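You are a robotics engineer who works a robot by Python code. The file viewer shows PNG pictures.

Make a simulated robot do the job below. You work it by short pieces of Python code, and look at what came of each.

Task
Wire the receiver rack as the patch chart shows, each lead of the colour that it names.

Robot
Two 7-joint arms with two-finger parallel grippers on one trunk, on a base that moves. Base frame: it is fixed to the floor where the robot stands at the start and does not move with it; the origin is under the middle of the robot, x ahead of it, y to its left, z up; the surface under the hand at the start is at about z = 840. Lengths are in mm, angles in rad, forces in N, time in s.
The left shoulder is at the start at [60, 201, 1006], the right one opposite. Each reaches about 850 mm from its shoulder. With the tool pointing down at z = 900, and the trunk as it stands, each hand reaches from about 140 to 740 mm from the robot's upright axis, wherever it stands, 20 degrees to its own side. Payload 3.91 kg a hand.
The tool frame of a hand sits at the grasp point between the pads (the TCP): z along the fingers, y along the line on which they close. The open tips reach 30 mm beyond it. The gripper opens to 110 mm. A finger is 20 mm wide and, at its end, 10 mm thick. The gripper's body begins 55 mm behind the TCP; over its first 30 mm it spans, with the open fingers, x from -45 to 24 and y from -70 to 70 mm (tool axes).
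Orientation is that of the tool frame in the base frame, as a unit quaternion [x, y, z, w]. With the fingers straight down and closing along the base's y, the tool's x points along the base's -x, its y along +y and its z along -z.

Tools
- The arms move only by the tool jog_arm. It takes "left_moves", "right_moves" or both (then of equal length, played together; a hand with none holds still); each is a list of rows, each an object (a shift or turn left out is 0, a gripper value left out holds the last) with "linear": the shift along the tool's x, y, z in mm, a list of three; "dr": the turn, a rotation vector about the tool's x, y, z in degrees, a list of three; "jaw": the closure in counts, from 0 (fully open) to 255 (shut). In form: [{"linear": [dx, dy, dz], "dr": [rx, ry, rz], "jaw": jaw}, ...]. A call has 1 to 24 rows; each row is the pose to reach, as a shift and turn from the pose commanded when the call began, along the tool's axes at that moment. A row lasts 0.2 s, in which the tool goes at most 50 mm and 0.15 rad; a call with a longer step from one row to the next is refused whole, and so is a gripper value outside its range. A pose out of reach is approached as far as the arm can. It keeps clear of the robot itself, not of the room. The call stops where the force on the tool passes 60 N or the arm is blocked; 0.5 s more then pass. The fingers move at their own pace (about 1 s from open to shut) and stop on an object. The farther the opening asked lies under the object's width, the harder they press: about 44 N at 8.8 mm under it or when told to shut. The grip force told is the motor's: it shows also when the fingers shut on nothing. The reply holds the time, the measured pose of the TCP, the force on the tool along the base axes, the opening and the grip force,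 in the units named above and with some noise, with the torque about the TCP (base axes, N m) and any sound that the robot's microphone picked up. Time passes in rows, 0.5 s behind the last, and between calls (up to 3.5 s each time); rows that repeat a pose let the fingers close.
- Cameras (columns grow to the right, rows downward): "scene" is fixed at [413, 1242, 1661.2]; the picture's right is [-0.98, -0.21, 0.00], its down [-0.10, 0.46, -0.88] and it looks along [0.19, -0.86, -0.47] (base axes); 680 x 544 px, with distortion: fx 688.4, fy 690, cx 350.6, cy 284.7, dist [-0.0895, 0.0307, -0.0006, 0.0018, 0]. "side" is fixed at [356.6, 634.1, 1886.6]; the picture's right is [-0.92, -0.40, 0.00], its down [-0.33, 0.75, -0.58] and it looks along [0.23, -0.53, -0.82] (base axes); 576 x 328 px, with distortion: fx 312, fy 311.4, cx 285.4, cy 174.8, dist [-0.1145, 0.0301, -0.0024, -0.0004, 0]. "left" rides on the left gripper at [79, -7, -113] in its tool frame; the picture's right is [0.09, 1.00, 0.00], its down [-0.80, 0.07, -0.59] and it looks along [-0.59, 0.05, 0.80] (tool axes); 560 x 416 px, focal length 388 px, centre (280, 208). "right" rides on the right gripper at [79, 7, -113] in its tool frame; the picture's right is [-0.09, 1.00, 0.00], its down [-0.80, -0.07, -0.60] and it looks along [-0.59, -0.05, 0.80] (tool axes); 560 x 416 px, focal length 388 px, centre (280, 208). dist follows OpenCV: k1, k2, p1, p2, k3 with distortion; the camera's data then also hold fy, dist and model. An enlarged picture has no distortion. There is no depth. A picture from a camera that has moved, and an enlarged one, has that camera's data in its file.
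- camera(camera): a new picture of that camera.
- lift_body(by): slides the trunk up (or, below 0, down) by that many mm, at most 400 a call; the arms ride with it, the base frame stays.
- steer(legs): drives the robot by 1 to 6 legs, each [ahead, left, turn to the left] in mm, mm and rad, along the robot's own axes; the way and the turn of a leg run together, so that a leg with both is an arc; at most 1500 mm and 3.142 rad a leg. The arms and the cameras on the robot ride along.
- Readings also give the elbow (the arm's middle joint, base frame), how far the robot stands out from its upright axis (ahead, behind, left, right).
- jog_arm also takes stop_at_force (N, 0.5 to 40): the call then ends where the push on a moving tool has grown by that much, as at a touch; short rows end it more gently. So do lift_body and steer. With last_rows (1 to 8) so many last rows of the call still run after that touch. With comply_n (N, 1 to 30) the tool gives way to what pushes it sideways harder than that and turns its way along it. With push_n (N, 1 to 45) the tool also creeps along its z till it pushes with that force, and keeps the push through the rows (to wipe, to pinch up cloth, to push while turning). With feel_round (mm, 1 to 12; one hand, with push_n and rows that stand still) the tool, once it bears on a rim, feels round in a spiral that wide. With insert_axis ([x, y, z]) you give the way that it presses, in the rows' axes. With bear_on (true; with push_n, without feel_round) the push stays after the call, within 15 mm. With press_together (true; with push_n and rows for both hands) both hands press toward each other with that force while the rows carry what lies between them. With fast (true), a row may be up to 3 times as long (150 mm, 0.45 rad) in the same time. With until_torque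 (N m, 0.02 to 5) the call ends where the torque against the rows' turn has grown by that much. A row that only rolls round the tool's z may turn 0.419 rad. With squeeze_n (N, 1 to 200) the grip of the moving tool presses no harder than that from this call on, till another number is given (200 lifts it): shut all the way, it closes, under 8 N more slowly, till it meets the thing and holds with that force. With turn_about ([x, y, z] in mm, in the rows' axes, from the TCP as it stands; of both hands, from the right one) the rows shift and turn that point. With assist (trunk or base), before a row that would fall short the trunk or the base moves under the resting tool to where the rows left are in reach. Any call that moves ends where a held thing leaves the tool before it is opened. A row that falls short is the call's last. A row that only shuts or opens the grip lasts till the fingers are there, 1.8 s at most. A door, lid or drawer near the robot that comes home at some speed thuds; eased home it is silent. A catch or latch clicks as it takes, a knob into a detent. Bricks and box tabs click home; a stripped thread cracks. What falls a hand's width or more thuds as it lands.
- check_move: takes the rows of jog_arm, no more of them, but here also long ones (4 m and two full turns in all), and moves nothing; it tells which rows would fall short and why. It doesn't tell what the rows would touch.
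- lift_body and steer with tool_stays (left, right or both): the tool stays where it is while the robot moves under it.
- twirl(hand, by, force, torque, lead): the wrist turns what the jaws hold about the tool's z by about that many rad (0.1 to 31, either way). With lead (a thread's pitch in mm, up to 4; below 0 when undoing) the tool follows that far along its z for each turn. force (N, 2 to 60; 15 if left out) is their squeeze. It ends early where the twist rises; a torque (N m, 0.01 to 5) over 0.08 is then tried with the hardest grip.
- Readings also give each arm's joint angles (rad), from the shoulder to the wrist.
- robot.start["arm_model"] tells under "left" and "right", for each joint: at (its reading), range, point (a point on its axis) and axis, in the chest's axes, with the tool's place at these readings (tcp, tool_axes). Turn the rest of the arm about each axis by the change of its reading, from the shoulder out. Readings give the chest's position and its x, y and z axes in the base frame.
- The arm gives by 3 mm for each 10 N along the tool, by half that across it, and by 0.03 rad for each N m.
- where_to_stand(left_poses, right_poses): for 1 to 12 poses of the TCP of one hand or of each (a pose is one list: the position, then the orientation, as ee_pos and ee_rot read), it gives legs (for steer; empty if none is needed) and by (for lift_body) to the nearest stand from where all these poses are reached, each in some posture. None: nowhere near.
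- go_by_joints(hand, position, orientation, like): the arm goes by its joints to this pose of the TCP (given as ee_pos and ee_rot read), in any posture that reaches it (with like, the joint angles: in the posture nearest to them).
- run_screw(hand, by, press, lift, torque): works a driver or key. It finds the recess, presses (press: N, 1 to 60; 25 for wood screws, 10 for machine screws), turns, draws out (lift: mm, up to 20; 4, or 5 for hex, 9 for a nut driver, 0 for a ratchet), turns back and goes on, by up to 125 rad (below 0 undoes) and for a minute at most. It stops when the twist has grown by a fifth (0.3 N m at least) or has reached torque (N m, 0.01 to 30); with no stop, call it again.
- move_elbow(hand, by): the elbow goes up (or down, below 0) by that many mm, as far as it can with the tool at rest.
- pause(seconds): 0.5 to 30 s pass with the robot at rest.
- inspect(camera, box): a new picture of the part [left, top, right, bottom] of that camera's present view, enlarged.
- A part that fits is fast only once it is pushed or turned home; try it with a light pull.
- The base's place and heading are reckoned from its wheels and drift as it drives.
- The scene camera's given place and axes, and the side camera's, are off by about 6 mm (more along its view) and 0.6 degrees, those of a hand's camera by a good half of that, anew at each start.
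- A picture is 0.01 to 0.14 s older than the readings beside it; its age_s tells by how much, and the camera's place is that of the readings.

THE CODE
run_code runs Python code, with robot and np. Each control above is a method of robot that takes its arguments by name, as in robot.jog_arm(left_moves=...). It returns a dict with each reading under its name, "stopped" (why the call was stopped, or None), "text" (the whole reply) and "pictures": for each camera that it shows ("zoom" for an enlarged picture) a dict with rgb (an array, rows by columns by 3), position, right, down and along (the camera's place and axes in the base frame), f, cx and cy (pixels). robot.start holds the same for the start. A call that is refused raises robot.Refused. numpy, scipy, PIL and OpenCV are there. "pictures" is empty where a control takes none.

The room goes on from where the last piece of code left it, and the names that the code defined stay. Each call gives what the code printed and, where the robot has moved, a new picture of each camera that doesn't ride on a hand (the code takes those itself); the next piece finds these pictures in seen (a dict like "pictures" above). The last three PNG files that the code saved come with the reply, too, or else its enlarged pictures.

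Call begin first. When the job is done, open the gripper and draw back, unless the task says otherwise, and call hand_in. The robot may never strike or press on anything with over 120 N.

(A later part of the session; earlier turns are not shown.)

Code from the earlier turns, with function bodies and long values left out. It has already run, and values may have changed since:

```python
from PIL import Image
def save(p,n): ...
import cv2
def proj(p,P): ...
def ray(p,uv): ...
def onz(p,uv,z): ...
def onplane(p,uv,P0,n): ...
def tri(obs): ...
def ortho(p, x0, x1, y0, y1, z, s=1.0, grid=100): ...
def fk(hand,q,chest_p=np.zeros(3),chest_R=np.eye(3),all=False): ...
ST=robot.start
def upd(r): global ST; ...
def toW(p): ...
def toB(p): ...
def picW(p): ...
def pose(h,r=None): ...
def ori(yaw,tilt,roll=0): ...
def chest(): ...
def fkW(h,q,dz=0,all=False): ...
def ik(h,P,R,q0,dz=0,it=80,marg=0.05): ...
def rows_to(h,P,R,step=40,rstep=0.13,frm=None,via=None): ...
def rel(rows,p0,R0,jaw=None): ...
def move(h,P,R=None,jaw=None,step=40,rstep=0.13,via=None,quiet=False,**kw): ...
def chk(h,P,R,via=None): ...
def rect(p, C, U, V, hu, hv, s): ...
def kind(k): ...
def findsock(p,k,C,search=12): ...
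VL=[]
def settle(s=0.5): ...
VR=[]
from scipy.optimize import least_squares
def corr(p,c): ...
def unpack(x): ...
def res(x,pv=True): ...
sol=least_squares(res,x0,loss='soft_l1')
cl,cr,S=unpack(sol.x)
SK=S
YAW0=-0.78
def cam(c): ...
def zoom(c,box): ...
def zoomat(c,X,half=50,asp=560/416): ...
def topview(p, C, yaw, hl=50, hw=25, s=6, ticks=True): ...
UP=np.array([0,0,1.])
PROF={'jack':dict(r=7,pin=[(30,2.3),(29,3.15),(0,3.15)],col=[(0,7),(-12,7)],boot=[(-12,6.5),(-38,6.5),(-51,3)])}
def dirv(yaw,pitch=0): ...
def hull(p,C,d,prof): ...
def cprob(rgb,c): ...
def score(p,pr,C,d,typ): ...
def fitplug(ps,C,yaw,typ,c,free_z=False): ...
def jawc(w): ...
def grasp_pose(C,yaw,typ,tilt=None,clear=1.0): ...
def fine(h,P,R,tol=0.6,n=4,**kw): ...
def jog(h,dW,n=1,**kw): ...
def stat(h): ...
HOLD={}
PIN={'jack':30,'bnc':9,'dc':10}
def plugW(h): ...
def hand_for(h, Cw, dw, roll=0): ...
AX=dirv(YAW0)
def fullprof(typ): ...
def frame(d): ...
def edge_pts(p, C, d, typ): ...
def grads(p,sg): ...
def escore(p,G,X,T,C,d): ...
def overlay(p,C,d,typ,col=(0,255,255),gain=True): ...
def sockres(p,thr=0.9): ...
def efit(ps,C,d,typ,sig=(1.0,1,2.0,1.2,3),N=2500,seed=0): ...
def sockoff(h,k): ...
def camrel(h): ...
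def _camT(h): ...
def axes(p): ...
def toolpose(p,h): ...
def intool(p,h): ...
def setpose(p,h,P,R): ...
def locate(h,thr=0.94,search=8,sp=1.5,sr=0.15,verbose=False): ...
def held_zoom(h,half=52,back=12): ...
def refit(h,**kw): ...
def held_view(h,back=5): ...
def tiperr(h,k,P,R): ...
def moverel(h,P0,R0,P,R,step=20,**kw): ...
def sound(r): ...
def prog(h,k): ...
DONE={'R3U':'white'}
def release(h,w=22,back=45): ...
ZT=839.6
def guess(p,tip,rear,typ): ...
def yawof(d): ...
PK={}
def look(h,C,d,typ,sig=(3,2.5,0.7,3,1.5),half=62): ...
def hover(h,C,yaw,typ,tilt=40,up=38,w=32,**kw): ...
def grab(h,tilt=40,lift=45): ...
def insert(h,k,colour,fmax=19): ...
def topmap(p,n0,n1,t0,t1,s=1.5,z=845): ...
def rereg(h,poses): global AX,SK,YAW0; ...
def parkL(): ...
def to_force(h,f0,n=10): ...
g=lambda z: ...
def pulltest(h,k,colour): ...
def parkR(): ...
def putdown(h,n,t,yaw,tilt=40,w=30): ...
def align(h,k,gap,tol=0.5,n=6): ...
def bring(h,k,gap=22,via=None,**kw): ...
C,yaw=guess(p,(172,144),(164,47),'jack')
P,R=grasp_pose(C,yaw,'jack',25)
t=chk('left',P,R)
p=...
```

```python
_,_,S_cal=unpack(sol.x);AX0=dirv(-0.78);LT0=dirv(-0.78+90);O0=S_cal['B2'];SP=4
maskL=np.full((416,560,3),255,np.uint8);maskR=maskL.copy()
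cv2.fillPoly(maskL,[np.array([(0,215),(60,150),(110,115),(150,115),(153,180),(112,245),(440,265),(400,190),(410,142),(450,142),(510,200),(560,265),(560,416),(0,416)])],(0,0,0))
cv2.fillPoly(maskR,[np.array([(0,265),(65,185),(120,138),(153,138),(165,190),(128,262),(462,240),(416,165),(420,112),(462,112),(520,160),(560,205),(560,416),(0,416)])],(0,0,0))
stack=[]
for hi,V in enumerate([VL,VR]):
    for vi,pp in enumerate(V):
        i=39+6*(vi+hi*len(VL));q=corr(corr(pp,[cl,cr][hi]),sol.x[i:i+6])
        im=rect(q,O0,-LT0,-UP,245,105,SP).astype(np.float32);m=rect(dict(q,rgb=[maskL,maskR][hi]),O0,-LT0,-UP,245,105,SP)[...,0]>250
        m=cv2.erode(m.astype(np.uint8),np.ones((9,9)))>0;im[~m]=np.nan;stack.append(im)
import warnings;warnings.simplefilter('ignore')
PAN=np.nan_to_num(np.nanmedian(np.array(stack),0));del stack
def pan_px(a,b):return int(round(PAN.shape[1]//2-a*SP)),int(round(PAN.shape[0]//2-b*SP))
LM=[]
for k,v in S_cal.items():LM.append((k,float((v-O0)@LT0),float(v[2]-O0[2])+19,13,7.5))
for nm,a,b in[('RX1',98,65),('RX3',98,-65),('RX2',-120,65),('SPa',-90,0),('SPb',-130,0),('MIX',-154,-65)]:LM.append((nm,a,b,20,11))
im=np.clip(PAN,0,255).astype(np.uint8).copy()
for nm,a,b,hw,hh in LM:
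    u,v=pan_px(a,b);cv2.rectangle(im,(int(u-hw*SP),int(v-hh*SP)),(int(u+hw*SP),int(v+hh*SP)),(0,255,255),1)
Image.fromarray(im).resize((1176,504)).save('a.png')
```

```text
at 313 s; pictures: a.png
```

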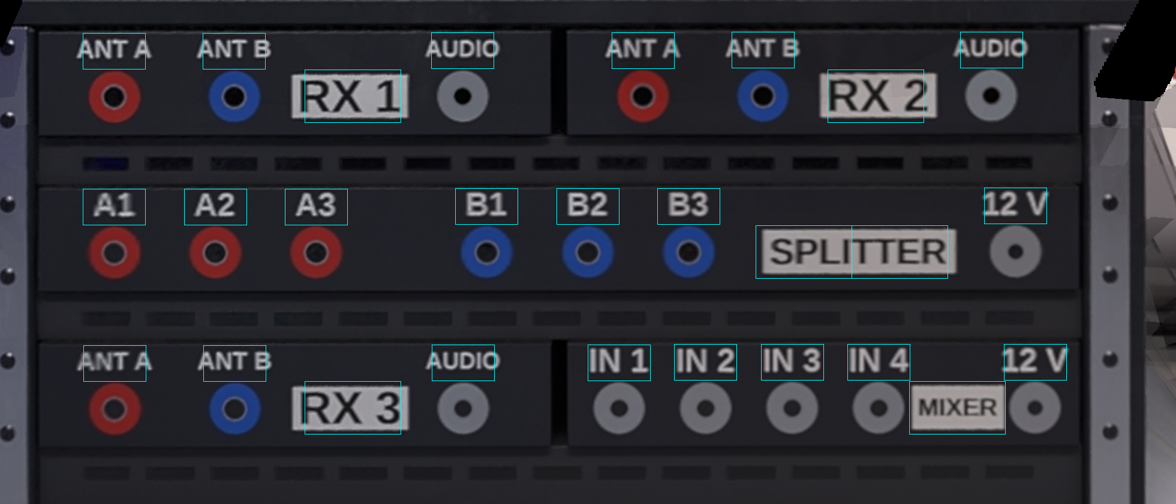

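```python
PG=cv2.GaussianBlur(PAN.mean(2).astype(np.float32),(0,0),0.6)
def findlab(p,lm,search=7):
    nm,a,b,hw,hh=lm;u,v=pan_px(a,b);a=(PAN.shape[1]//2-u)/SP;b=(PAN.shape[0]//2-v)/SP;LT=dirv(YAW0+90)
    X=SK['B2']+a*LT+b*UP;uv=proj(p,X)[0];H,W=p['rgb'].shape[:2]
    if not(15<uv[0]<W-15 and 10<uv[1]<H-10) or (X-p['position'])@p['along']<20:return None
    w,h=int(hw*SP),int(hh*SP);T=np.ascontiguousarray(PG[v-h:v+h+1,u-w:u+w+1])
    f=cv2.GaussianBlur(rect(p,X,-LT,-UP,w/SP+search,h/SP+search,SP).astype(np.float32).mean(2),(0,0),1.2)
    m=cv2.matchTemplate(f,T,cv2.TM_CCOEFF_NORMED);_,mx,_,(i,j)=cv2.minMaxLoc(m)
    if not(0<i<m.shape[1]-1 and 0<j<m.shape[0]-1):return None
    di=0.5*(m[j,i-1]-m[j,i+1])/(m[j,i-1]-2*m[j,i]+m[j,i+1]);dj=0.5*(m[j-1,i]-m[j+1,i])/(m[j-1,i]-2*m[j,i]+m[j+1,i])
    return proj(p,X-LT*((i+di)/SP-search)-UP*((j+dj)/SP-search))[0],mx,X
def marks(p,search=8):
    ob=[(k,SK[k],d[0]) for k in SK if k not in DONE and (d:=findsock(p,k,SK[k],search)) and d[1]>0.94]
    return ob+[('l'+lm[0],d[2],d[0]) for lm in LM if (d:=findlab(p,lm,search)) and d[1]>0.88]
def locate(h,search=8,sp=1.5,sr=0.15,verbose=False):
    p=cam(h);ob=marks(p,search)
    if not ob:print('no sockets seen');return toolpose(p,h)+(p,0)
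    X=np.array([o[1] for o in ob]);U=np.array([o[2] for o in ob])
    s=least_squares(lambda x:np.r_[((proj(corr(p,x),X)-U)/0.15).ravel(),x[:3]/sp,x[3:]/sr],np.zeros(6),loss='cauchy')
    q=corr(p,s.x)
    if verbose:print('locate',[o[0] for o in ob],'shift',q['position']-p['position'],s.x[3:],'rms %.2f'%np.sqrt(np.mean((proj(q,X)-U)**2)))
    return toolpose(q,h)+(q,len(ob))
def stat(h):
    print(h,pose(h)[0],'F',toW(ST[h+'_force']),'w',ST[h+'_grip_width'],'elbow',toW(ST[h+'_elbow']).round())
print([(o[0]) for o in marks(corr(VL[9],cl))])
stat('left');print(ST['left_joint angles'])
if toW(ST['left_elbow'])[2]<1200:upd(robot.move_elbow(hand='left',by=120));stat('left');print(ST['left_joint angles'])
BL2=guess(p,(262,152),(285,100),'bnc')
C,yaw=guess(p,(304,160),(325,109),'bnc');P,R=grasp_pose(C,yaw,'bnc');t=chk('left',P,R);print(t)
if t.startswith('every'):Image.fromarray(hover('left',C,yaw,'bnc',w=26)).save('a.png');stat('left')
```

```text
['B2', 'B3', 'R3B', 'lR3B', 'lR3U', 'lIN1', 'lIN2', 'lIN4']
left [578.22 439.62 984.4 ] F [ 0.78 -0.87 -0.4 ] w 109.7 elbow [ 288.  631. 1196.]
[0.925, 0.679, 1.319, 1.625, -0.84, 1.372, -0.717]
left [578.23 438.   983.8 ] F [ 0.24  0.21 -0.2 ] w 109.7 elbow [ 277.  486. 1305.]
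[-0.068, 0.339, -0.178, 1.623, -0.089, 1.093, -1.293]
guess [602.6  356.16 847.1 ] -84.7 len 49.4 47.8
guess [634.27 362.93 847.1 ] -78.9 len 48.7 47.8
every row is in reach
efit d(along,side,up,yaw,pitch) [ 0.15  2.25 -0.85  0.48 -0.27] score 0.32
plug [636.65 363.24 846.17] -78.4
left [626.38 404.5  908.  ] F [-0.19  0.46  0.2 ] w 25.6 elbow [ 346.  533. 1248.]
at 316 s; pictures: scene, side, a.png
```

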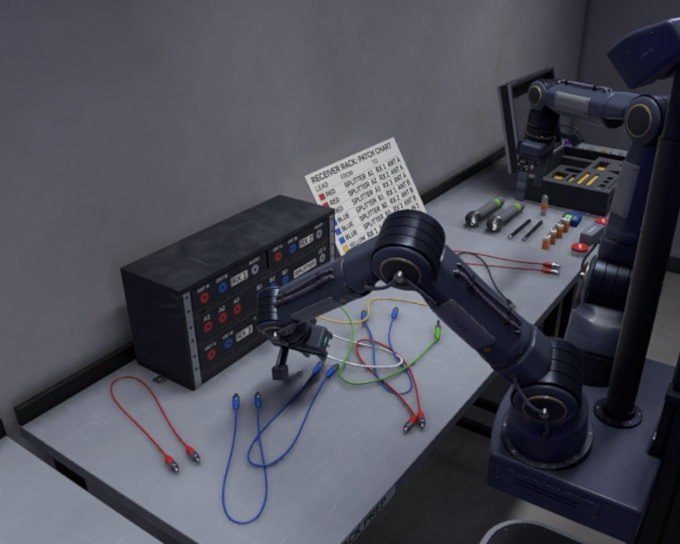

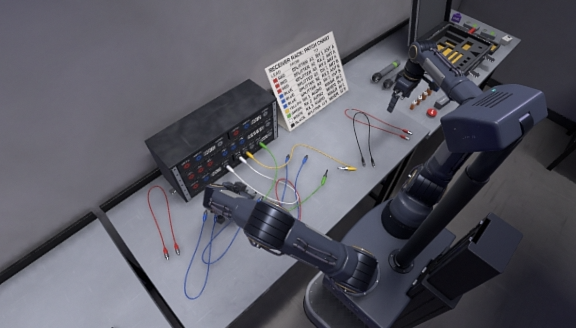

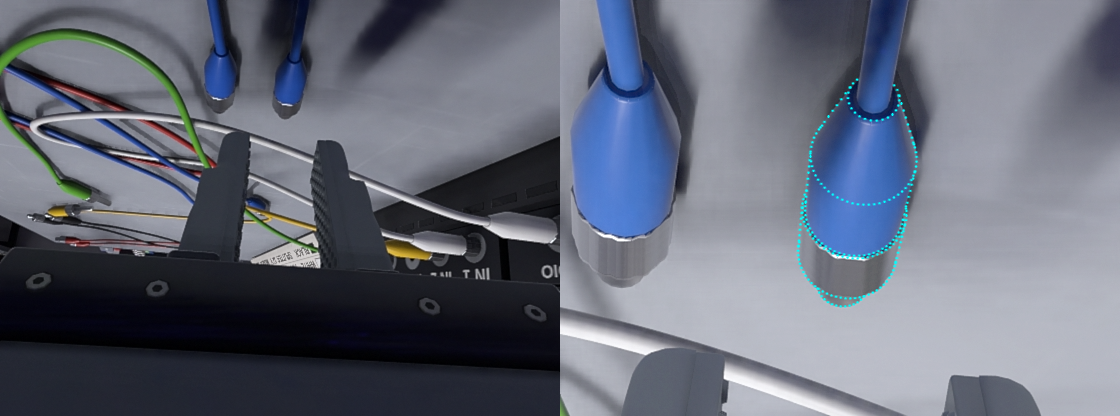

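```python
def grab(h,tilt=40,lift=45,back=0):
    k=PK[h];C,d,typ=k['C'],k['d'],k['typ'];P0,R0=k['pose'];yaw=yawof(d)
    P,R=grasp_pose(C,yaw,typ,tilt,clear=0);P[2]+=C[2]-(ZT+PROF[typ]['r'])
    rows=rows_to(h,P+6*UP,R,12,0.08,frm=(P0,R0),via=[(np.r_[P[:2],max(P0[2]-12,P[2]+18)],R)])
    r=robot.jog_arm(**{h+'_moves':rel(rows,P0,R0)},stop_at_force=5);upd(r)
    if r['stopped']:print('touched early');stat(h);return False
    r=robot.jog_arm(**{h+'_moves':rel([(P+(6-i)*UP,R) for i in range(1,13)],P+6*UP,R)},stop_at_force=2.5);stp=r['stopped'];r['stopped']=None;upd(r)
    print('touch' if stp else 'NO TOUCH',pose(h)[0]-P)
    if abs(pose(h)[0][2]-P[2])>4.5:return False
    jog(h,[0,0,0.6]);jog(h,[0,0,0],jaw=255,hold=1)
    Pg=P+0.6*UP;HOLD[h]=dict(C=R.T@(C-Pg),d=R.T@d,typ=typ);HOLD[h]['C'][1]=0.3 if h=='right' else 0
    if ST[h+'_grip_width']<7:print('MISSED');stat(h);return False
    if back:jog(h,-back*dirv(yaw)+5*UP,n=max(2,int(back/15)),stop_at_force=8)
    if lift:jog(h,[0,0,lift],n=max(3,int(lift/20)),stop_at_force=8)
    stat(h);return True
def lineup(h,k,gap0=20):
    bring(h,k,gap=gap0);im1=refit(h);locate(h,verbose=True);e=align(h,k,4)
    Image.fromarray(np.hstack([cam(h)['rgb'],held_view(h)])).save('a.png');return e
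if grab('left',back=30,lift=70):
    bring('left','R3B',gap=60);lineup('left','R3B')
```

```text
touch [-0.45 -0.09  1.22]
left [623.98 423.27 946.1 ] F [-0.78 -0.21 -0.1 ] w 12.4 elbow [ 327.  534. 1259.]
efit d(along,side,up,yaw,pitch) [-0.58  0.13 -1.45 -0.35 -0.02] score 0.28
locate ['R3A', 'lR3U', 'lRX3'] shift [ 0.75 -0.81 -1.52] [ 0.02 -0.05  0.01] rms 0.02
  tip [-3.96 -0.17 -0.41 -0.11 -0.07] sockets 4 tries 1
at 333 s; pictures: scene, side, a.png
```

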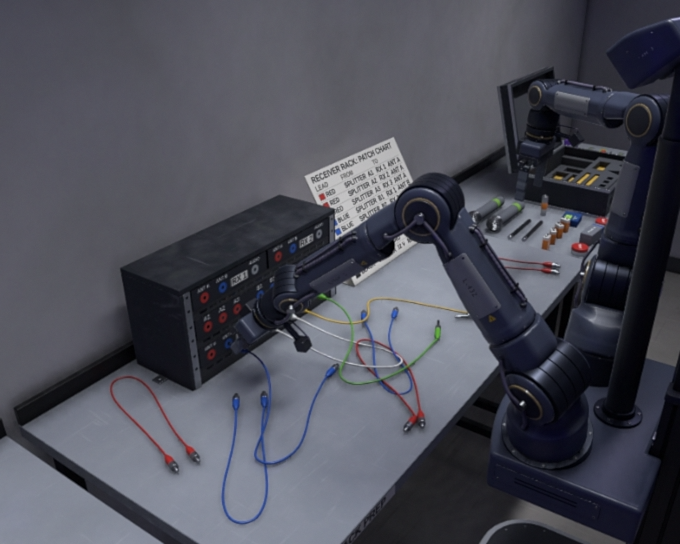

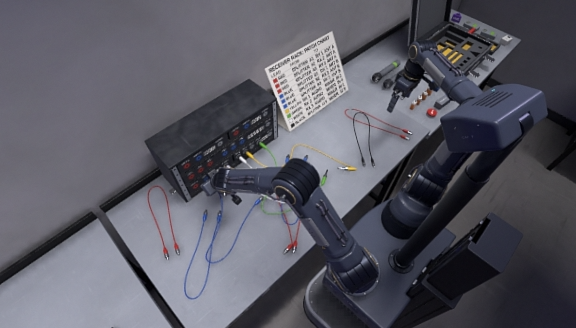

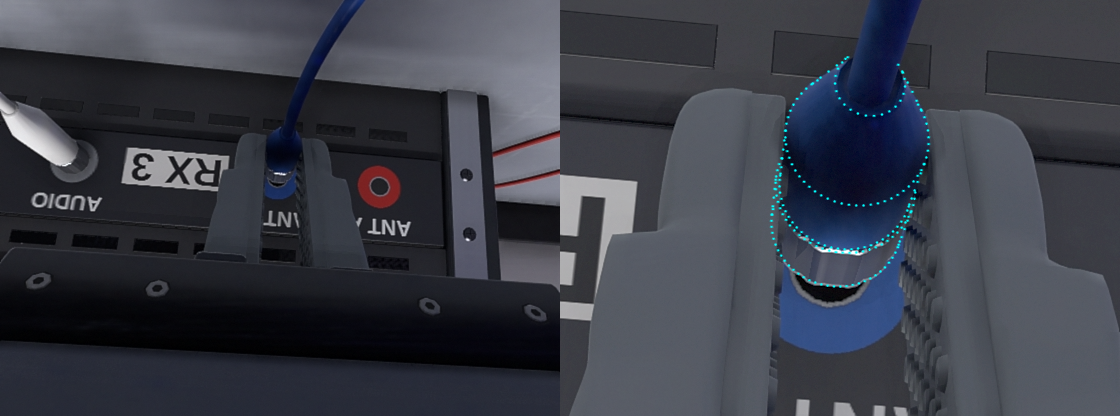

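```python
for i in range(12):
    r=jog('left',2*AX,n=2,stop_at_force=12);e=prog('left','R3B')
    if sound(r) or r['stopped'] or toW(ST['left_force'])@AX<-20:break
Image.fromarray(np.hstack([held_view('left'),cv2.resize(zoom('scene',[205,320,265,368])['rgb'],(520,416))])).save('a.png')
```

```text
depth [-2.77 -0.31 -0.41 -0.11 -0.27] 4 F [-0.09 -0.04 -0.6 ] M [ 0.04  0.01 -0.01] []
  depth [-0.8   0.14 -0.41 -0.16 -0.15] 4 F [-0.21  0.24 -0.1 ] M [-0.03  0.01 -0.03] []
  depth [ 0.83  0.27 -0.09 -0.14 -0.31] 4 F [-1.19 -0.26  0.6 ] M [ 0.03  0.01 -0.07] []
  depth [ 2.33  0.25 -0.13 -0.07 -0.2 ] 4 F [-3.79  0.3   1.7 ] M [-0.01  0.04  0.01] []
  depth [ 3.86  0.26 -0.11 -0.05 -0.45] 4 F [-6.    0.16 -0.3 ] M [-0.01  0.13  0.01] []
  depth [ 5.01  0.25 -0.11 -0.15 -0.67] 4 F [-10.14  -0.54   0.8 ] M [-0.05  0.17 -0.05] []
  depth [ 5.67  0.25 -0.12 -0.09 -0.87] 4 F [-11.88   0.05   0.8 ] M [0.02 0.24 0.01] []
  depth [ 8.34  0.24 -0.13 -0.13 -0.74] 4 F [-9.34 -0.11 -0.1 ] M [-0.03  0.19 -0.01] ['heard: snap']
at 341 s; pictures: scene, side, a.png
```

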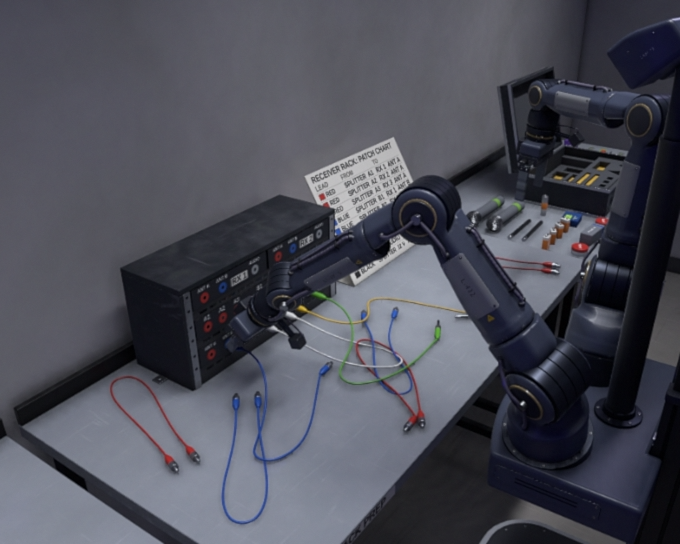

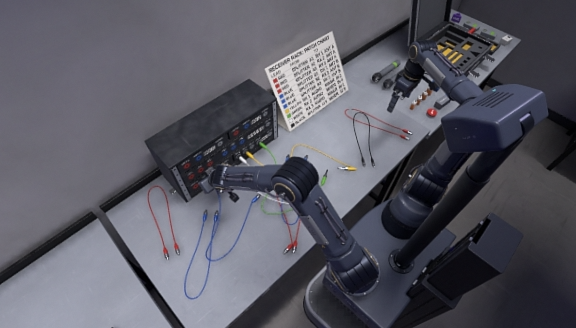

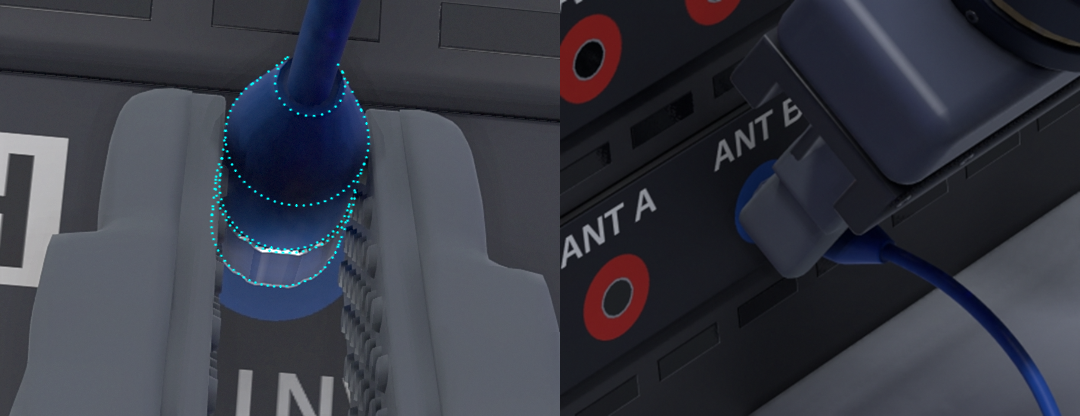

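```python
to_force('left',-17);prog('left','R3B')
if pulltest('left','R3B','blue'):
    release('left',w=24);move('left',[660,480,1000],ori(-10,30),quiet=True);move('left',[580,440,975],ori(-80,12),jaw=0);p=cam('left')
    Image.fromarray(np.hstack([p['rgb'],cv2.resize(zoom('scene',[205,320,265,368])['rgb'],(520,416))])).save('a.png')
```

```text
depth [ 9.73  0.24 -0.2  -0.2  -0.9 ] 4 F [-16.3   -0.76   2.2 ] M [-0.05  0.18 -0.04] []
  depth [ 9.75  0.25 -0.13 -0.11 -0.21] 4 F [ 2.91  0.53 -2.2 ] M [ 0.   -0.01  0.03] []
left [734.72 466.82 951.7 ] F [-0.28  0.43 -0.8 ] w 24.7 elbow [ 352.  408. 1283.]
left at [580.84 439.27 976.6 ] err [ 0.84 -0.73  1.6 ] rot err 0.21 F [ 0.52 -0.22 -1.6 ] w 110.0
at 353 s; pictures: scene, side, a.png
```

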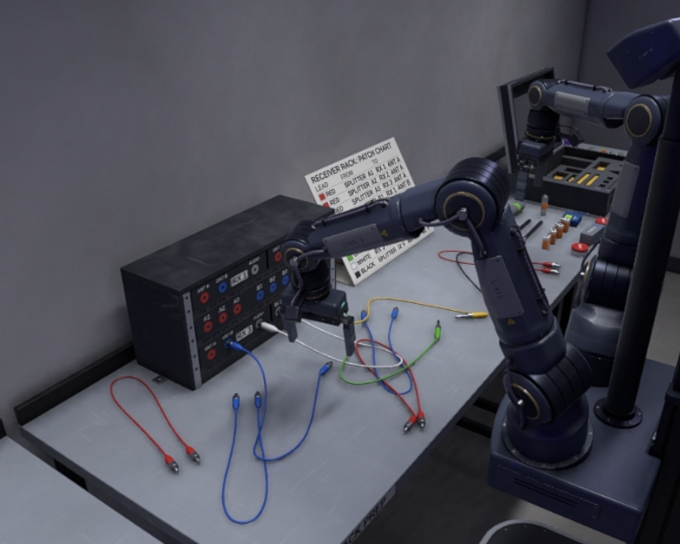

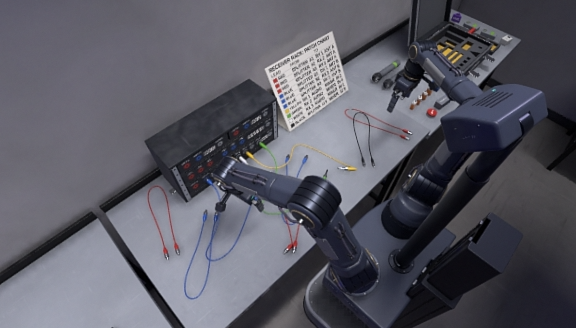

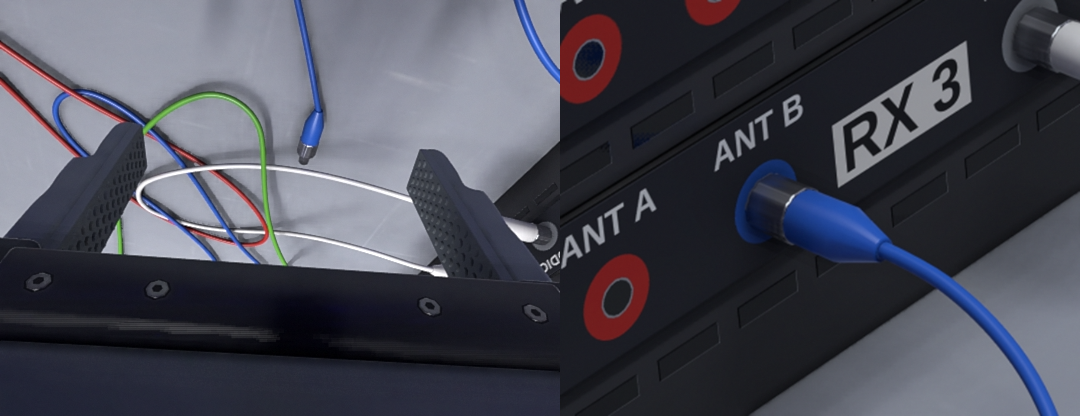

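```python
C,yaw=guess(p,(303,163),(319,112),'bnc');im=hover('left',C,yaw,'bnc',w=28);Image.fromarray(im).save('b.png')
if np.linalg.norm(PK['left']['C']-C)<5 and grab('left',back=30,lift=130):
    bring('left','B3',gap=70);lineup('left','B3')
```

```text
guess [618.69 358.5  847.1 ] -85.2 len 46.9 47.8
efit d(along,side,up,yaw,pitch) [ 1.16  0.5  -0.93  0.75 -0.04] score 0.32
plug [619.52 357.41 846.16] -84.5
touch [0.15 0.99 1.23]
left [ 614.87  419.37 1004.3 ] F [ 0.89 -0.07  0.2 ] w 12.7 elbow [ 319.  483. 1289.]
efit d(along,side,up,yaw,pitch) [-0.23  0.1  -1.48 -0.2  -0.42] score 0.30
locate ['B1', 'IN3', 'lB1', 'lR3U', 'lIN2', 'lIN3', 'lIN4', 'lRX3', 'lSPa', 'lSPb', 'lMIX'] shift [ 0.56 -0.26  0.54] [0.02 0.08 0.1 ] rms 0.03
  tip [-4.33  0.33  0.18 -0.25 -0.41] sockets 10 tries 5
at 375 s; pictures: scene, side, b.png, a.png
```

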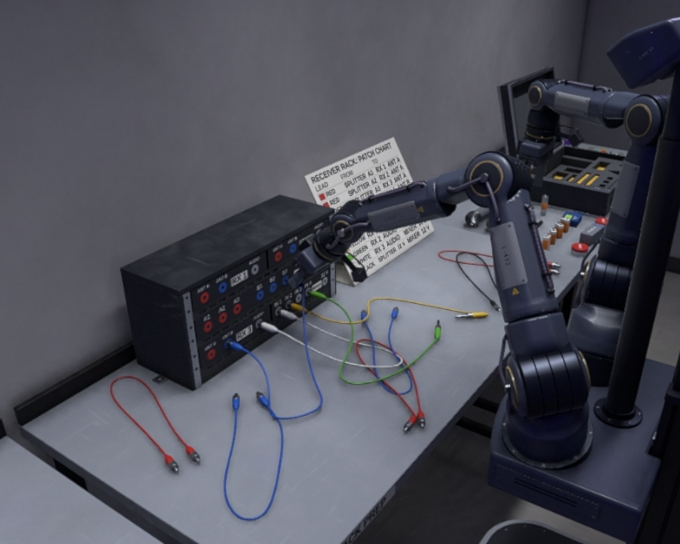

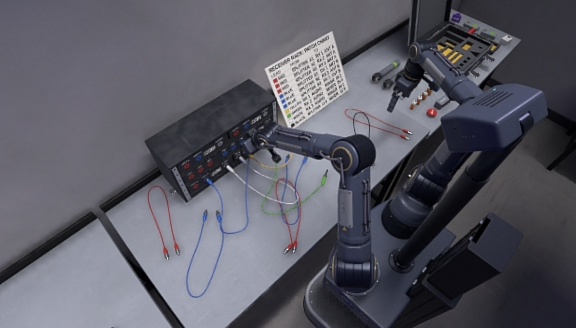

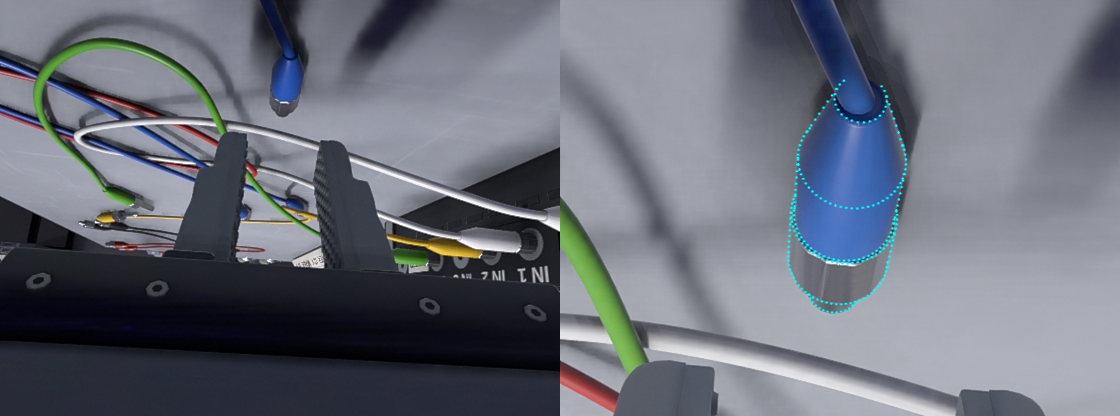

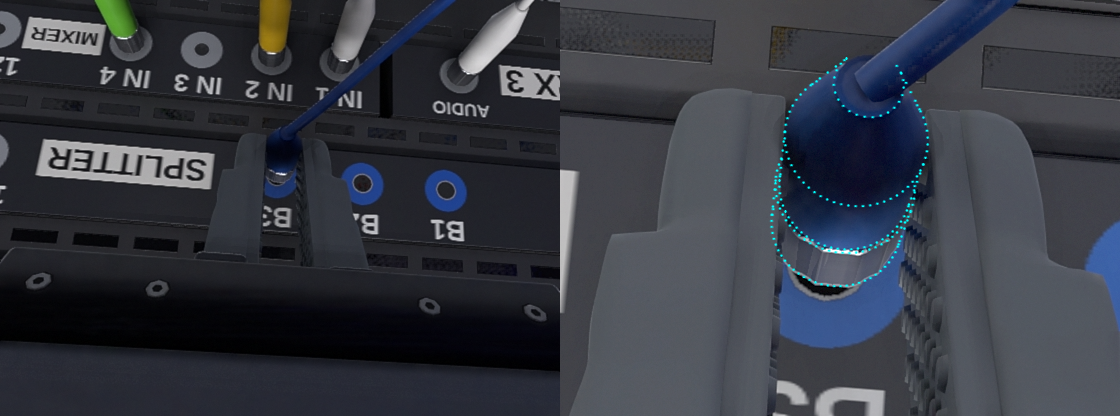

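```python
def insert(h,k,colour,fmax=21):
    typ=HOLD[h]['typ'];L=PIN[typ];e=tiperr(h,k,*locate(h)[:2])
    r=jog(h,(3.0-e[0])*AX,n=6,stop_at_force=6);e=prog(h,k);snap=bool(sound(r));f=toW(ST[h+'_force'])@AX
    if (r['stopped'] or f<-5.5) and e[0]<0.6:print('bears on the rim');return False
    rem=L-e[0]+10;r=jog(h,rem*AX,n=int(min(24,np.ceil(rem/1.2))),stop_at_force=fmax+min(0,f));e=prog(h,k);snap|=bool(sound(r))
    if not snap:print('NO SNAP');return False
    return pulltest(h,k,colour)
if insert('left','B3','blue'):
    release('left',w=24);move('left',[620,300,1080],ori(-10,30),quiet=True);move('left',[590,230,1020],ori(-65,8),jaw=0);p=cam('left');save(p,'a.png')
```

```text
depth [ 2.06  0.21  0.1  -0.13 -0.91] 12 F [-3.45  0.01 -0.1 ] M [-0.    0.06 -0.04] []
STOPPED: stopped in row 14 (left hand): the force on the tool changed by as much as was asked; the commanded pose now lies on the row's line, as far along as the tool got
  depth [ 9.45  0.19 -0.06 -0.07 -1.29] 12 F [-7.3   0.72  1.  ] M [0.04 0.11 0.  ] ['heard: snap']
  depth [ 9.46  0.2  -0.01  0.04 -0.69] 12 F [ 2.3   1.25 -1.9 ] M [ 0.04 -0.02  0.04] []
left [ 731.25  278.94 1021.  ] F [-0.34  0.3   0.1 ] w 24.5 elbow [ 304.  258. 1286.]
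left at [ 589.4   231.23 1019.6 ] err [-0.6   1.23 -0.4 ] rot err 0.23 F [ 0.59  0.13 -0.3 ] w 109.9
at 391 s; pictures: scene, side, a.png
```

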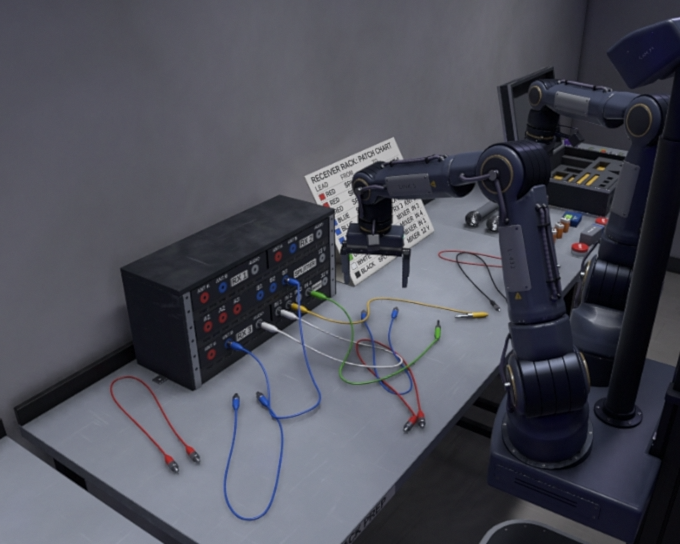

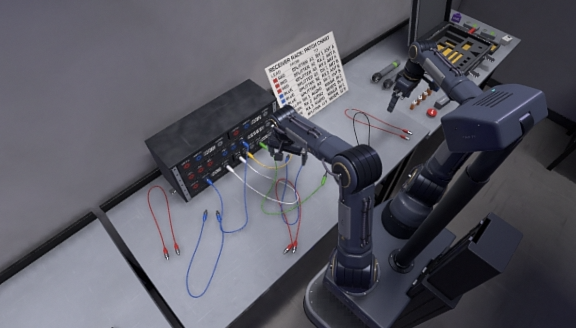

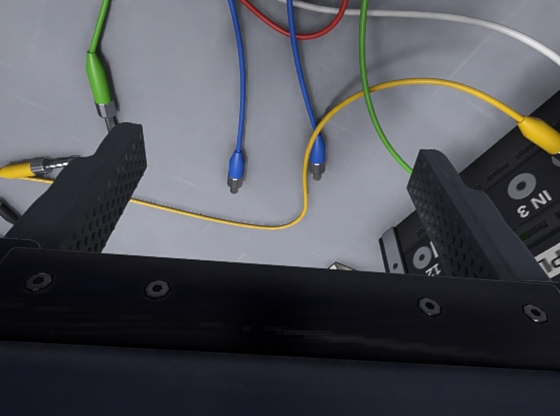

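```python
C,yaw=guess(p,(234,193),(239,151),'bnc');P,R=grasp_pose(C,yaw,'bnc');print(chk('left',P,R))
im=hover('left',C,yaw,'bnc',w=28,up=45);Image.fromarray(im).save('b.png');stat('left')
```

```text
guess [622.4   84.87 847.1 ] -69.2 len 49.5 47.8
every row is in reach
left at [606.83 120.82 912.4 ] err [-1.38 -1.5  -2.61] rot err 0.52 F [ 0.57  0.45 -0.1 ] w 27.7
efit d(along,side,up,yaw,pitch) [-1.12 -0.91 -0.88  0.49  0.09] score 0.32
plug [621.29  85.65 846.25] -68.8
left [606.83 120.82 912.4 ] F [ 0.57  0.45 -0.1 ] w 27.7 elbow [ 355.  350. 1283.]
at 394 s; pictures: scene, side, b.png
```

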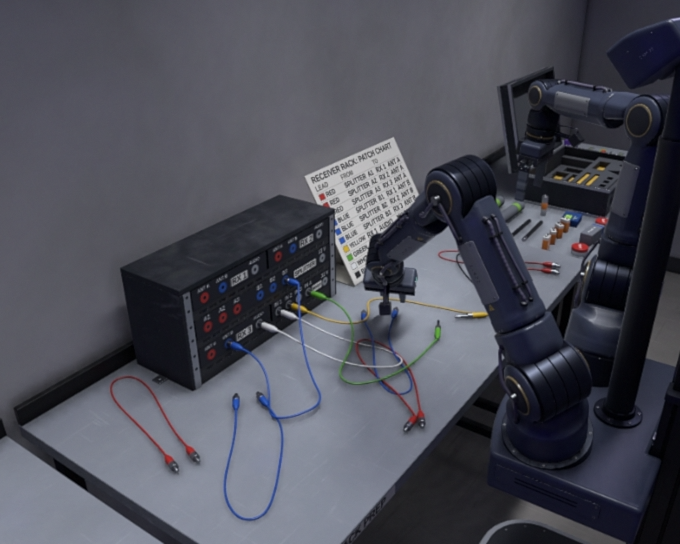

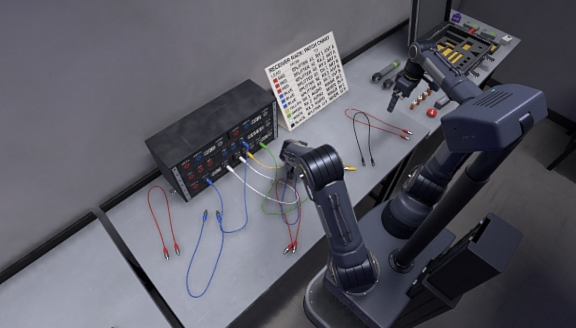

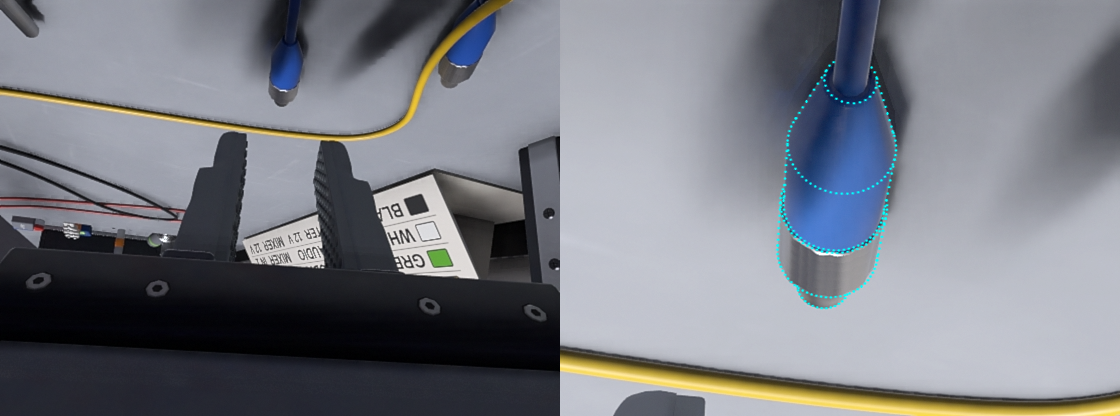

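```python
if grab('left',lift=150):
    move('left',[620,300,1030],ori(-15,40),step=25,quiet=True);stat('left')
    bring('left','B2',gap=55);lineup('left','B2')
```

```text
touch [ 1.57 -1.11  1.04]
left [ 613.15  116.9  1019.9 ] F [-0.69 -0.17  0.1 ] w 12.6 elbow [ 302.  352. 1312.]
left at [ 618.75  298.74 1026.9 ] err [-1.25 -1.26 -3.1 ] rot err 0.21 F [-0.07  0.19 -0.4 ] w 12.6
left [ 618.75  298.74 1026.9 ] F [-0.07  0.19 -0.4 ] w 12.6 elbow [ 217.  350. 1339.]
efit d(along,side,up,yaw,pitch) [ 0.12  0.13 -1.87 -0.09 -0.43] score 0.27
locate ['A3', 'IN3', 'lA3', 'lB2', 'lB3', 'lR3B', 'lR3U', 'lIN2', 'lIN3', 'lIN4', 'lRX3', 'lSPa'] shift [ 0.32 -1.5  -0.2 ] [0.01 0.02 0.07] rms 0.04
  tip [-4.15  0.15  0.46 -0.11  0.25] sockets 13 tries 2
at 411 s; pictures: scene, side, a.png
```

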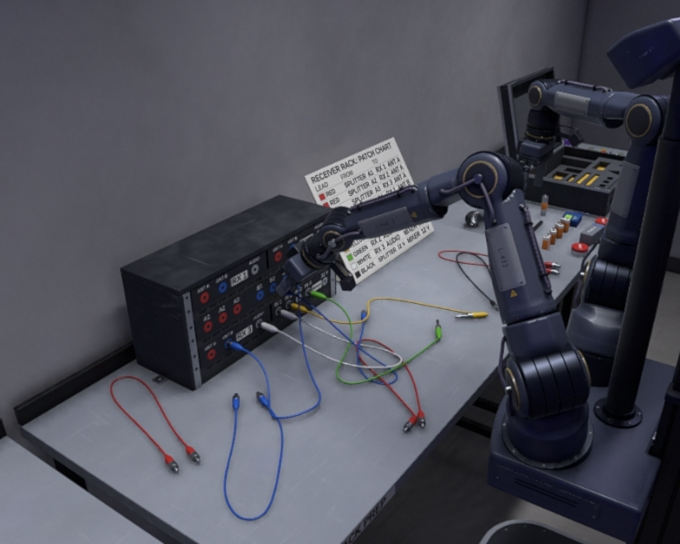

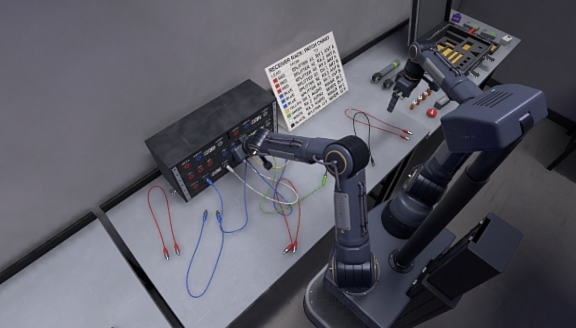

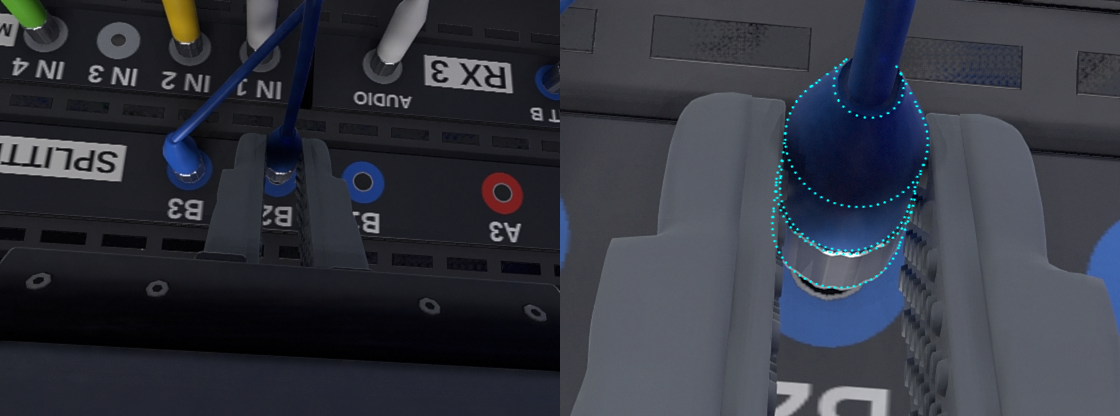

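```python
if insert('left','B2','blue'):
    release('left',w=22);move('left',[620,300,1080],ori(-10,30),quiet=True)
    move('left',[640,190,990],ori(-55,8),jaw=0,quiet=True);pa=zoomat('left',[670,160,850],100)
    move('left',[620,140,990],ori(10,8),jaw=0,quiet=True);pb=zoomat('left',[670,160,850],100)
    Image.fromarray(np.hstack([pa['rgb'],pb['rgb']])).save('a.png')
```

```text
depth [ 2.    0.41 -0.45 -0.11  0.08] 13 F [ 0.32 -0.52 -0.7 ] M [0.01 0.01 0.01] []
  depth [10.83  0.32 -0.58 -0.14 -0.7 ] 12 F [-20.98  -0.39   2.  ] M [-0.03  0.31  0.01] ['heard: snap']
  depth [10.79  0.3  -0.46 -0.29  0.24] 12 F [ 2.87 -2.29 -0.8 ] M [-0.06 -0.02 -0.03] []
left [ 731.05  321.89 1017.8 ] F [1.11 0.45 0.2 ] w 21.6 elbow [ 311.  280. 1292.]
left at [ 621.53  299.32 1083.1 ] err [ 1.53 -0.68  3.1 ] rot err 0.22 F [-0.28 -0.65 -0.1 ] w 21.6
at 429 s; pictures: scene, side, a.png
```

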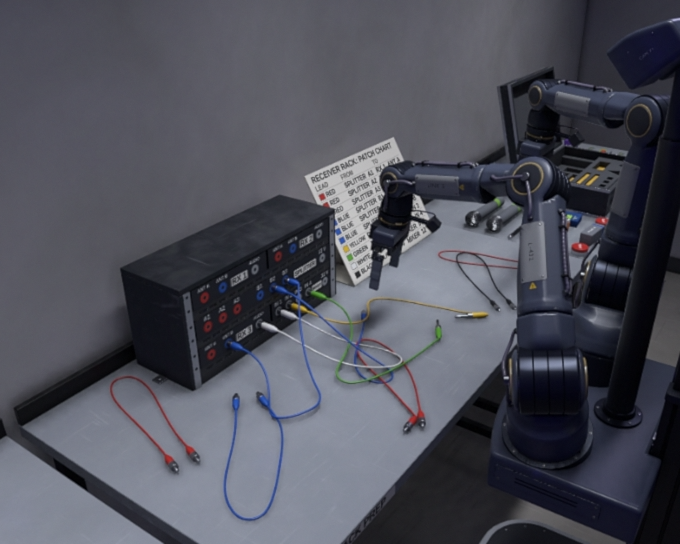

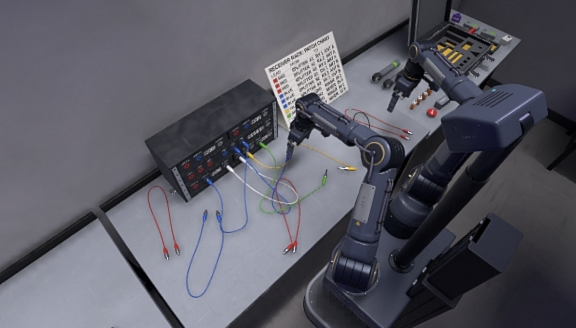

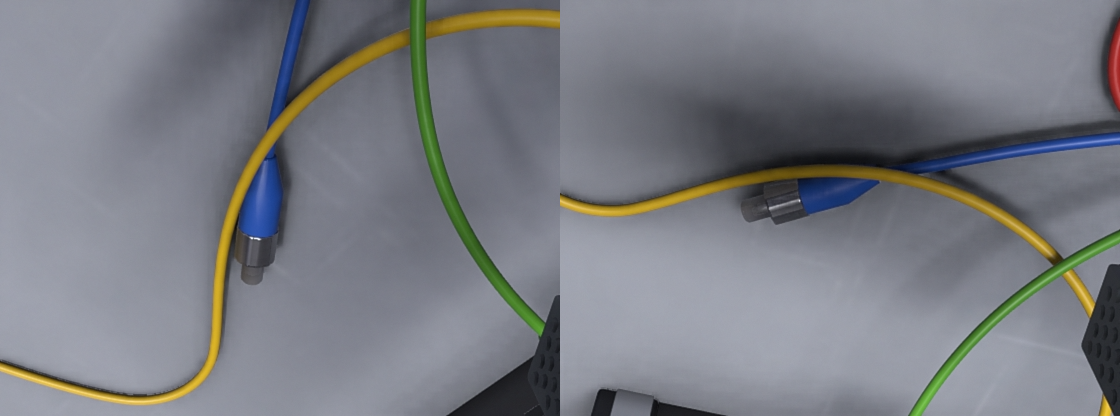

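```python
X1=onz(pa,(291,55),843);X2=onz(pa,(302,5),843);print(X1,X2,proj(pb,[X1,X2]),guess(pa,(252,283),(268,158),'bnc'))
yc=yawof(X1-X2);print(yc)
Xg=(X1+X2)/2;move('left',[Xg[0],Xg[1],ZT+30+35],ori(yc,0),jaw=jawc(24),quiet=True);p=cam('left')
im=p['rgb'].copy()
for u in proj(p,[X1,X2]):cv2.circle(im,(int(u[0]),int(u[1])),3,(0,255,255),1)
Image.fromarray(im).save('a.png')
```

```text
guess [677.38 138.22 847.1 ] -56.0 len 48.3 47.8
[641.31 197.29 843.  ] [634.43 209.63 843.  ] [[413.19 152.49]
 [456.59 143.57]] (array([677.38, 138.22, 847.1 ]), np.float64(-56.0414854624501))
-60.849808819752866
at 432 s; pictures: scene, side, a.png
```

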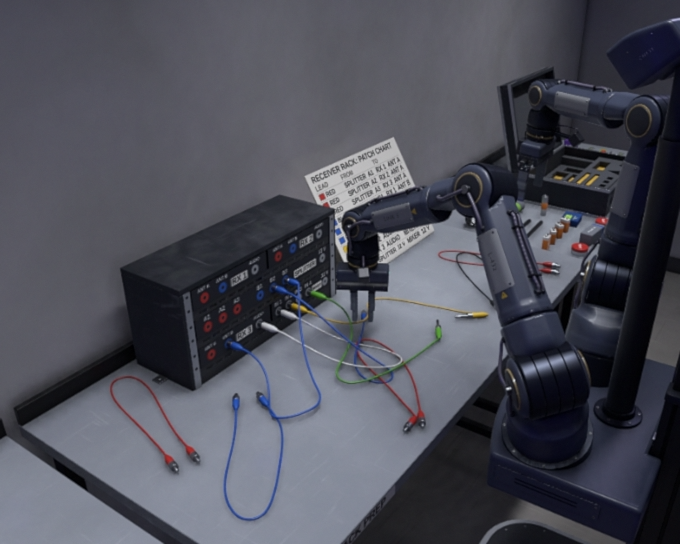

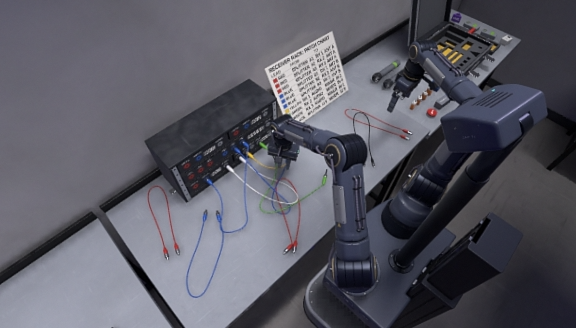

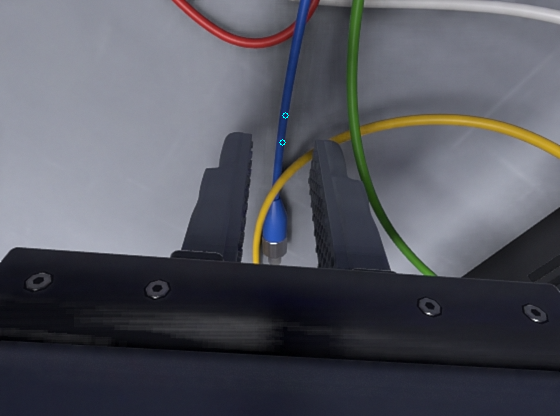

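```python
Xg=X2-10*dirv(yc);R=ori(yc,0)
move('left',[Xg[0],Xg[1],ZT+30+35],R,jaw=jawc(16),quiet=True);jog('left',[0,0,-28],n=6,stop_at_force=4);jog('left',[0,0,-12],n=10,stop_at_force=2.5);stat('left')
jog('left',[0,0,0.6]);jog('left',[0,0,0],jaw=255,hold=1,squeeze_n=15);stat('left');a=cam('left')
if 1.5<ST['left_grip_width']<5.5:
    jog('left',[-35,22,4],n=4,stop_at_force=5);jog('left',[-55,-10,0],n=5,stop_at_force=5);stat('left')
b=cam('left');Image.fromarray(np.hstack([a['rgb'],b['rgb']])).save('a.png')
```

```text
STOPPED: stopped in row 7 (left hand): the force on the tool changed by as much as was asked; the commanded pose now lies on the row's line, as far along as the tool got
left [630.77 216.67 870.7 ] F [ 0.72  0.08 -0.9 ] w 15.9 elbow [ 364.  242. 1238.]
left [631.01 216.87 871.2 ] F [-0.2 -0.3 -0.6] w 3.4 elbow [ 365.  245. 1237.]
left [539.51 227.9  874.9 ] F [-0.02 -0.76  0.8 ] w 3.4 elbow [ 304.  253. 1287.]
at 444 s; pictures: scene, side, a.png
```

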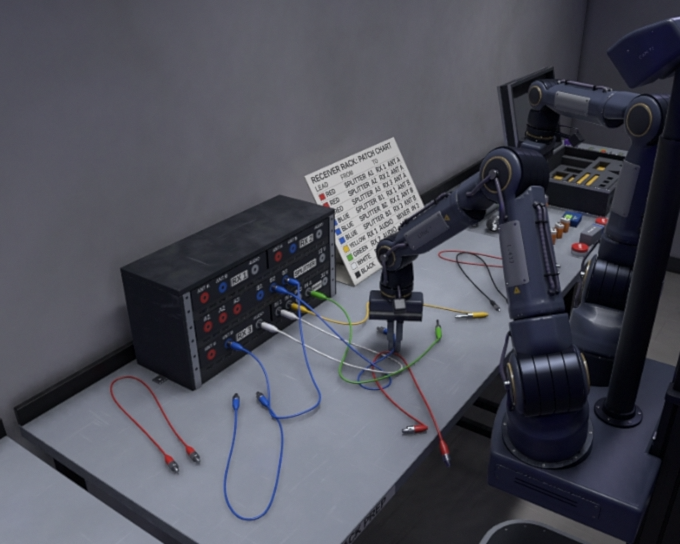

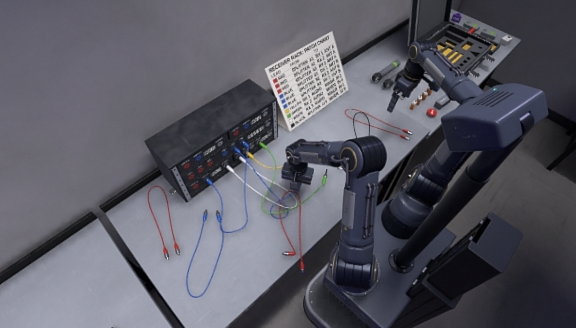

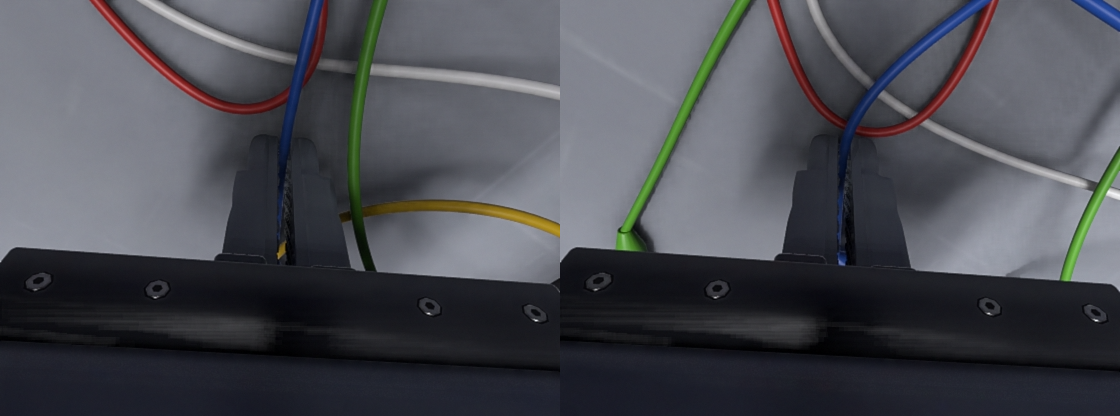

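```python
za=zoom('scene',[350,320,500,480]);zb2=zoom('side',[250,160,350,285]);save(za,'a.png');save(zb2,'b.png')
```

```text
at 444 s; pictures: a.png, b.png
```

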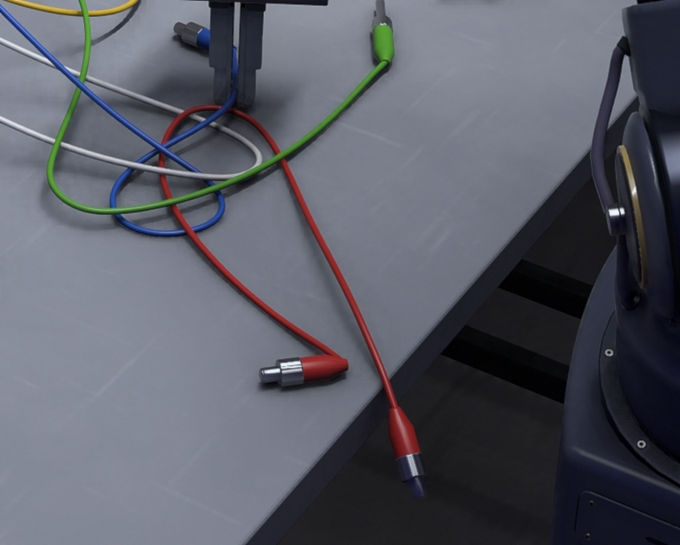

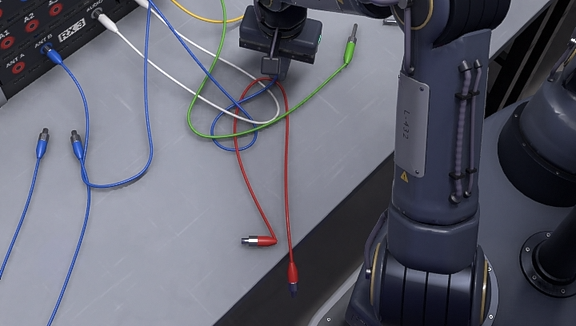

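```python
jog('left',[0,0,-3],n=3,stop_at_force=2.5);jog('left',[0,0,0],jaw=jawc(9),hold=1);jog('left',[0,0,90],n=6);stat('left')
za=zoom('scene',[350,320,500,480])
X1=onz(za,(340,280),843);X2=onz(za,(372,355),843);print(X1,X2,yawof(X2-X1))
yc=yawof(X2-X1)-180;Xg=(X1+X2)/2;print(chk('left',[Xg[0],Xg[1],870],ori(yc,0)))
move('left',[Xg[0],Xg[1],ZT+30+75],ori(yc,0),jaw=jawc(24),quiet=True);p=cam('left');stat('left')
im=p['rgb'].copy()
for u in proj(p,[X1,X2]):cv2.circle(im,(int(u[0]),int(u[1])),3,(0,255,255),1)
Image.fromarray(np.hstack([im,cv2.resize(za['rgb'],(520,416))])).save('a.png')
```

```text
left [540.56 230.37 961.6 ] F [ 1.07  1.08 -1.5 ] w 8.5 elbow [ 265.  280. 1308.]
[398.42 347.81 843.  ] [352.07 396.   843.  ] 133.88411032437983
every row is in reach
left at [372.84 370.01 943.6 ] err [-2.41 -1.89 -1.  ] rot err 0.17 F [-0.17  0.15  0.9 ] w 24.6
left [372.84 370.01 943.6 ] F [-0.17  0.15  0.9 ] w 24.6 elbow [ 129.  411. 1341.]
at 450 s; pictures: scene, side, a.png
```

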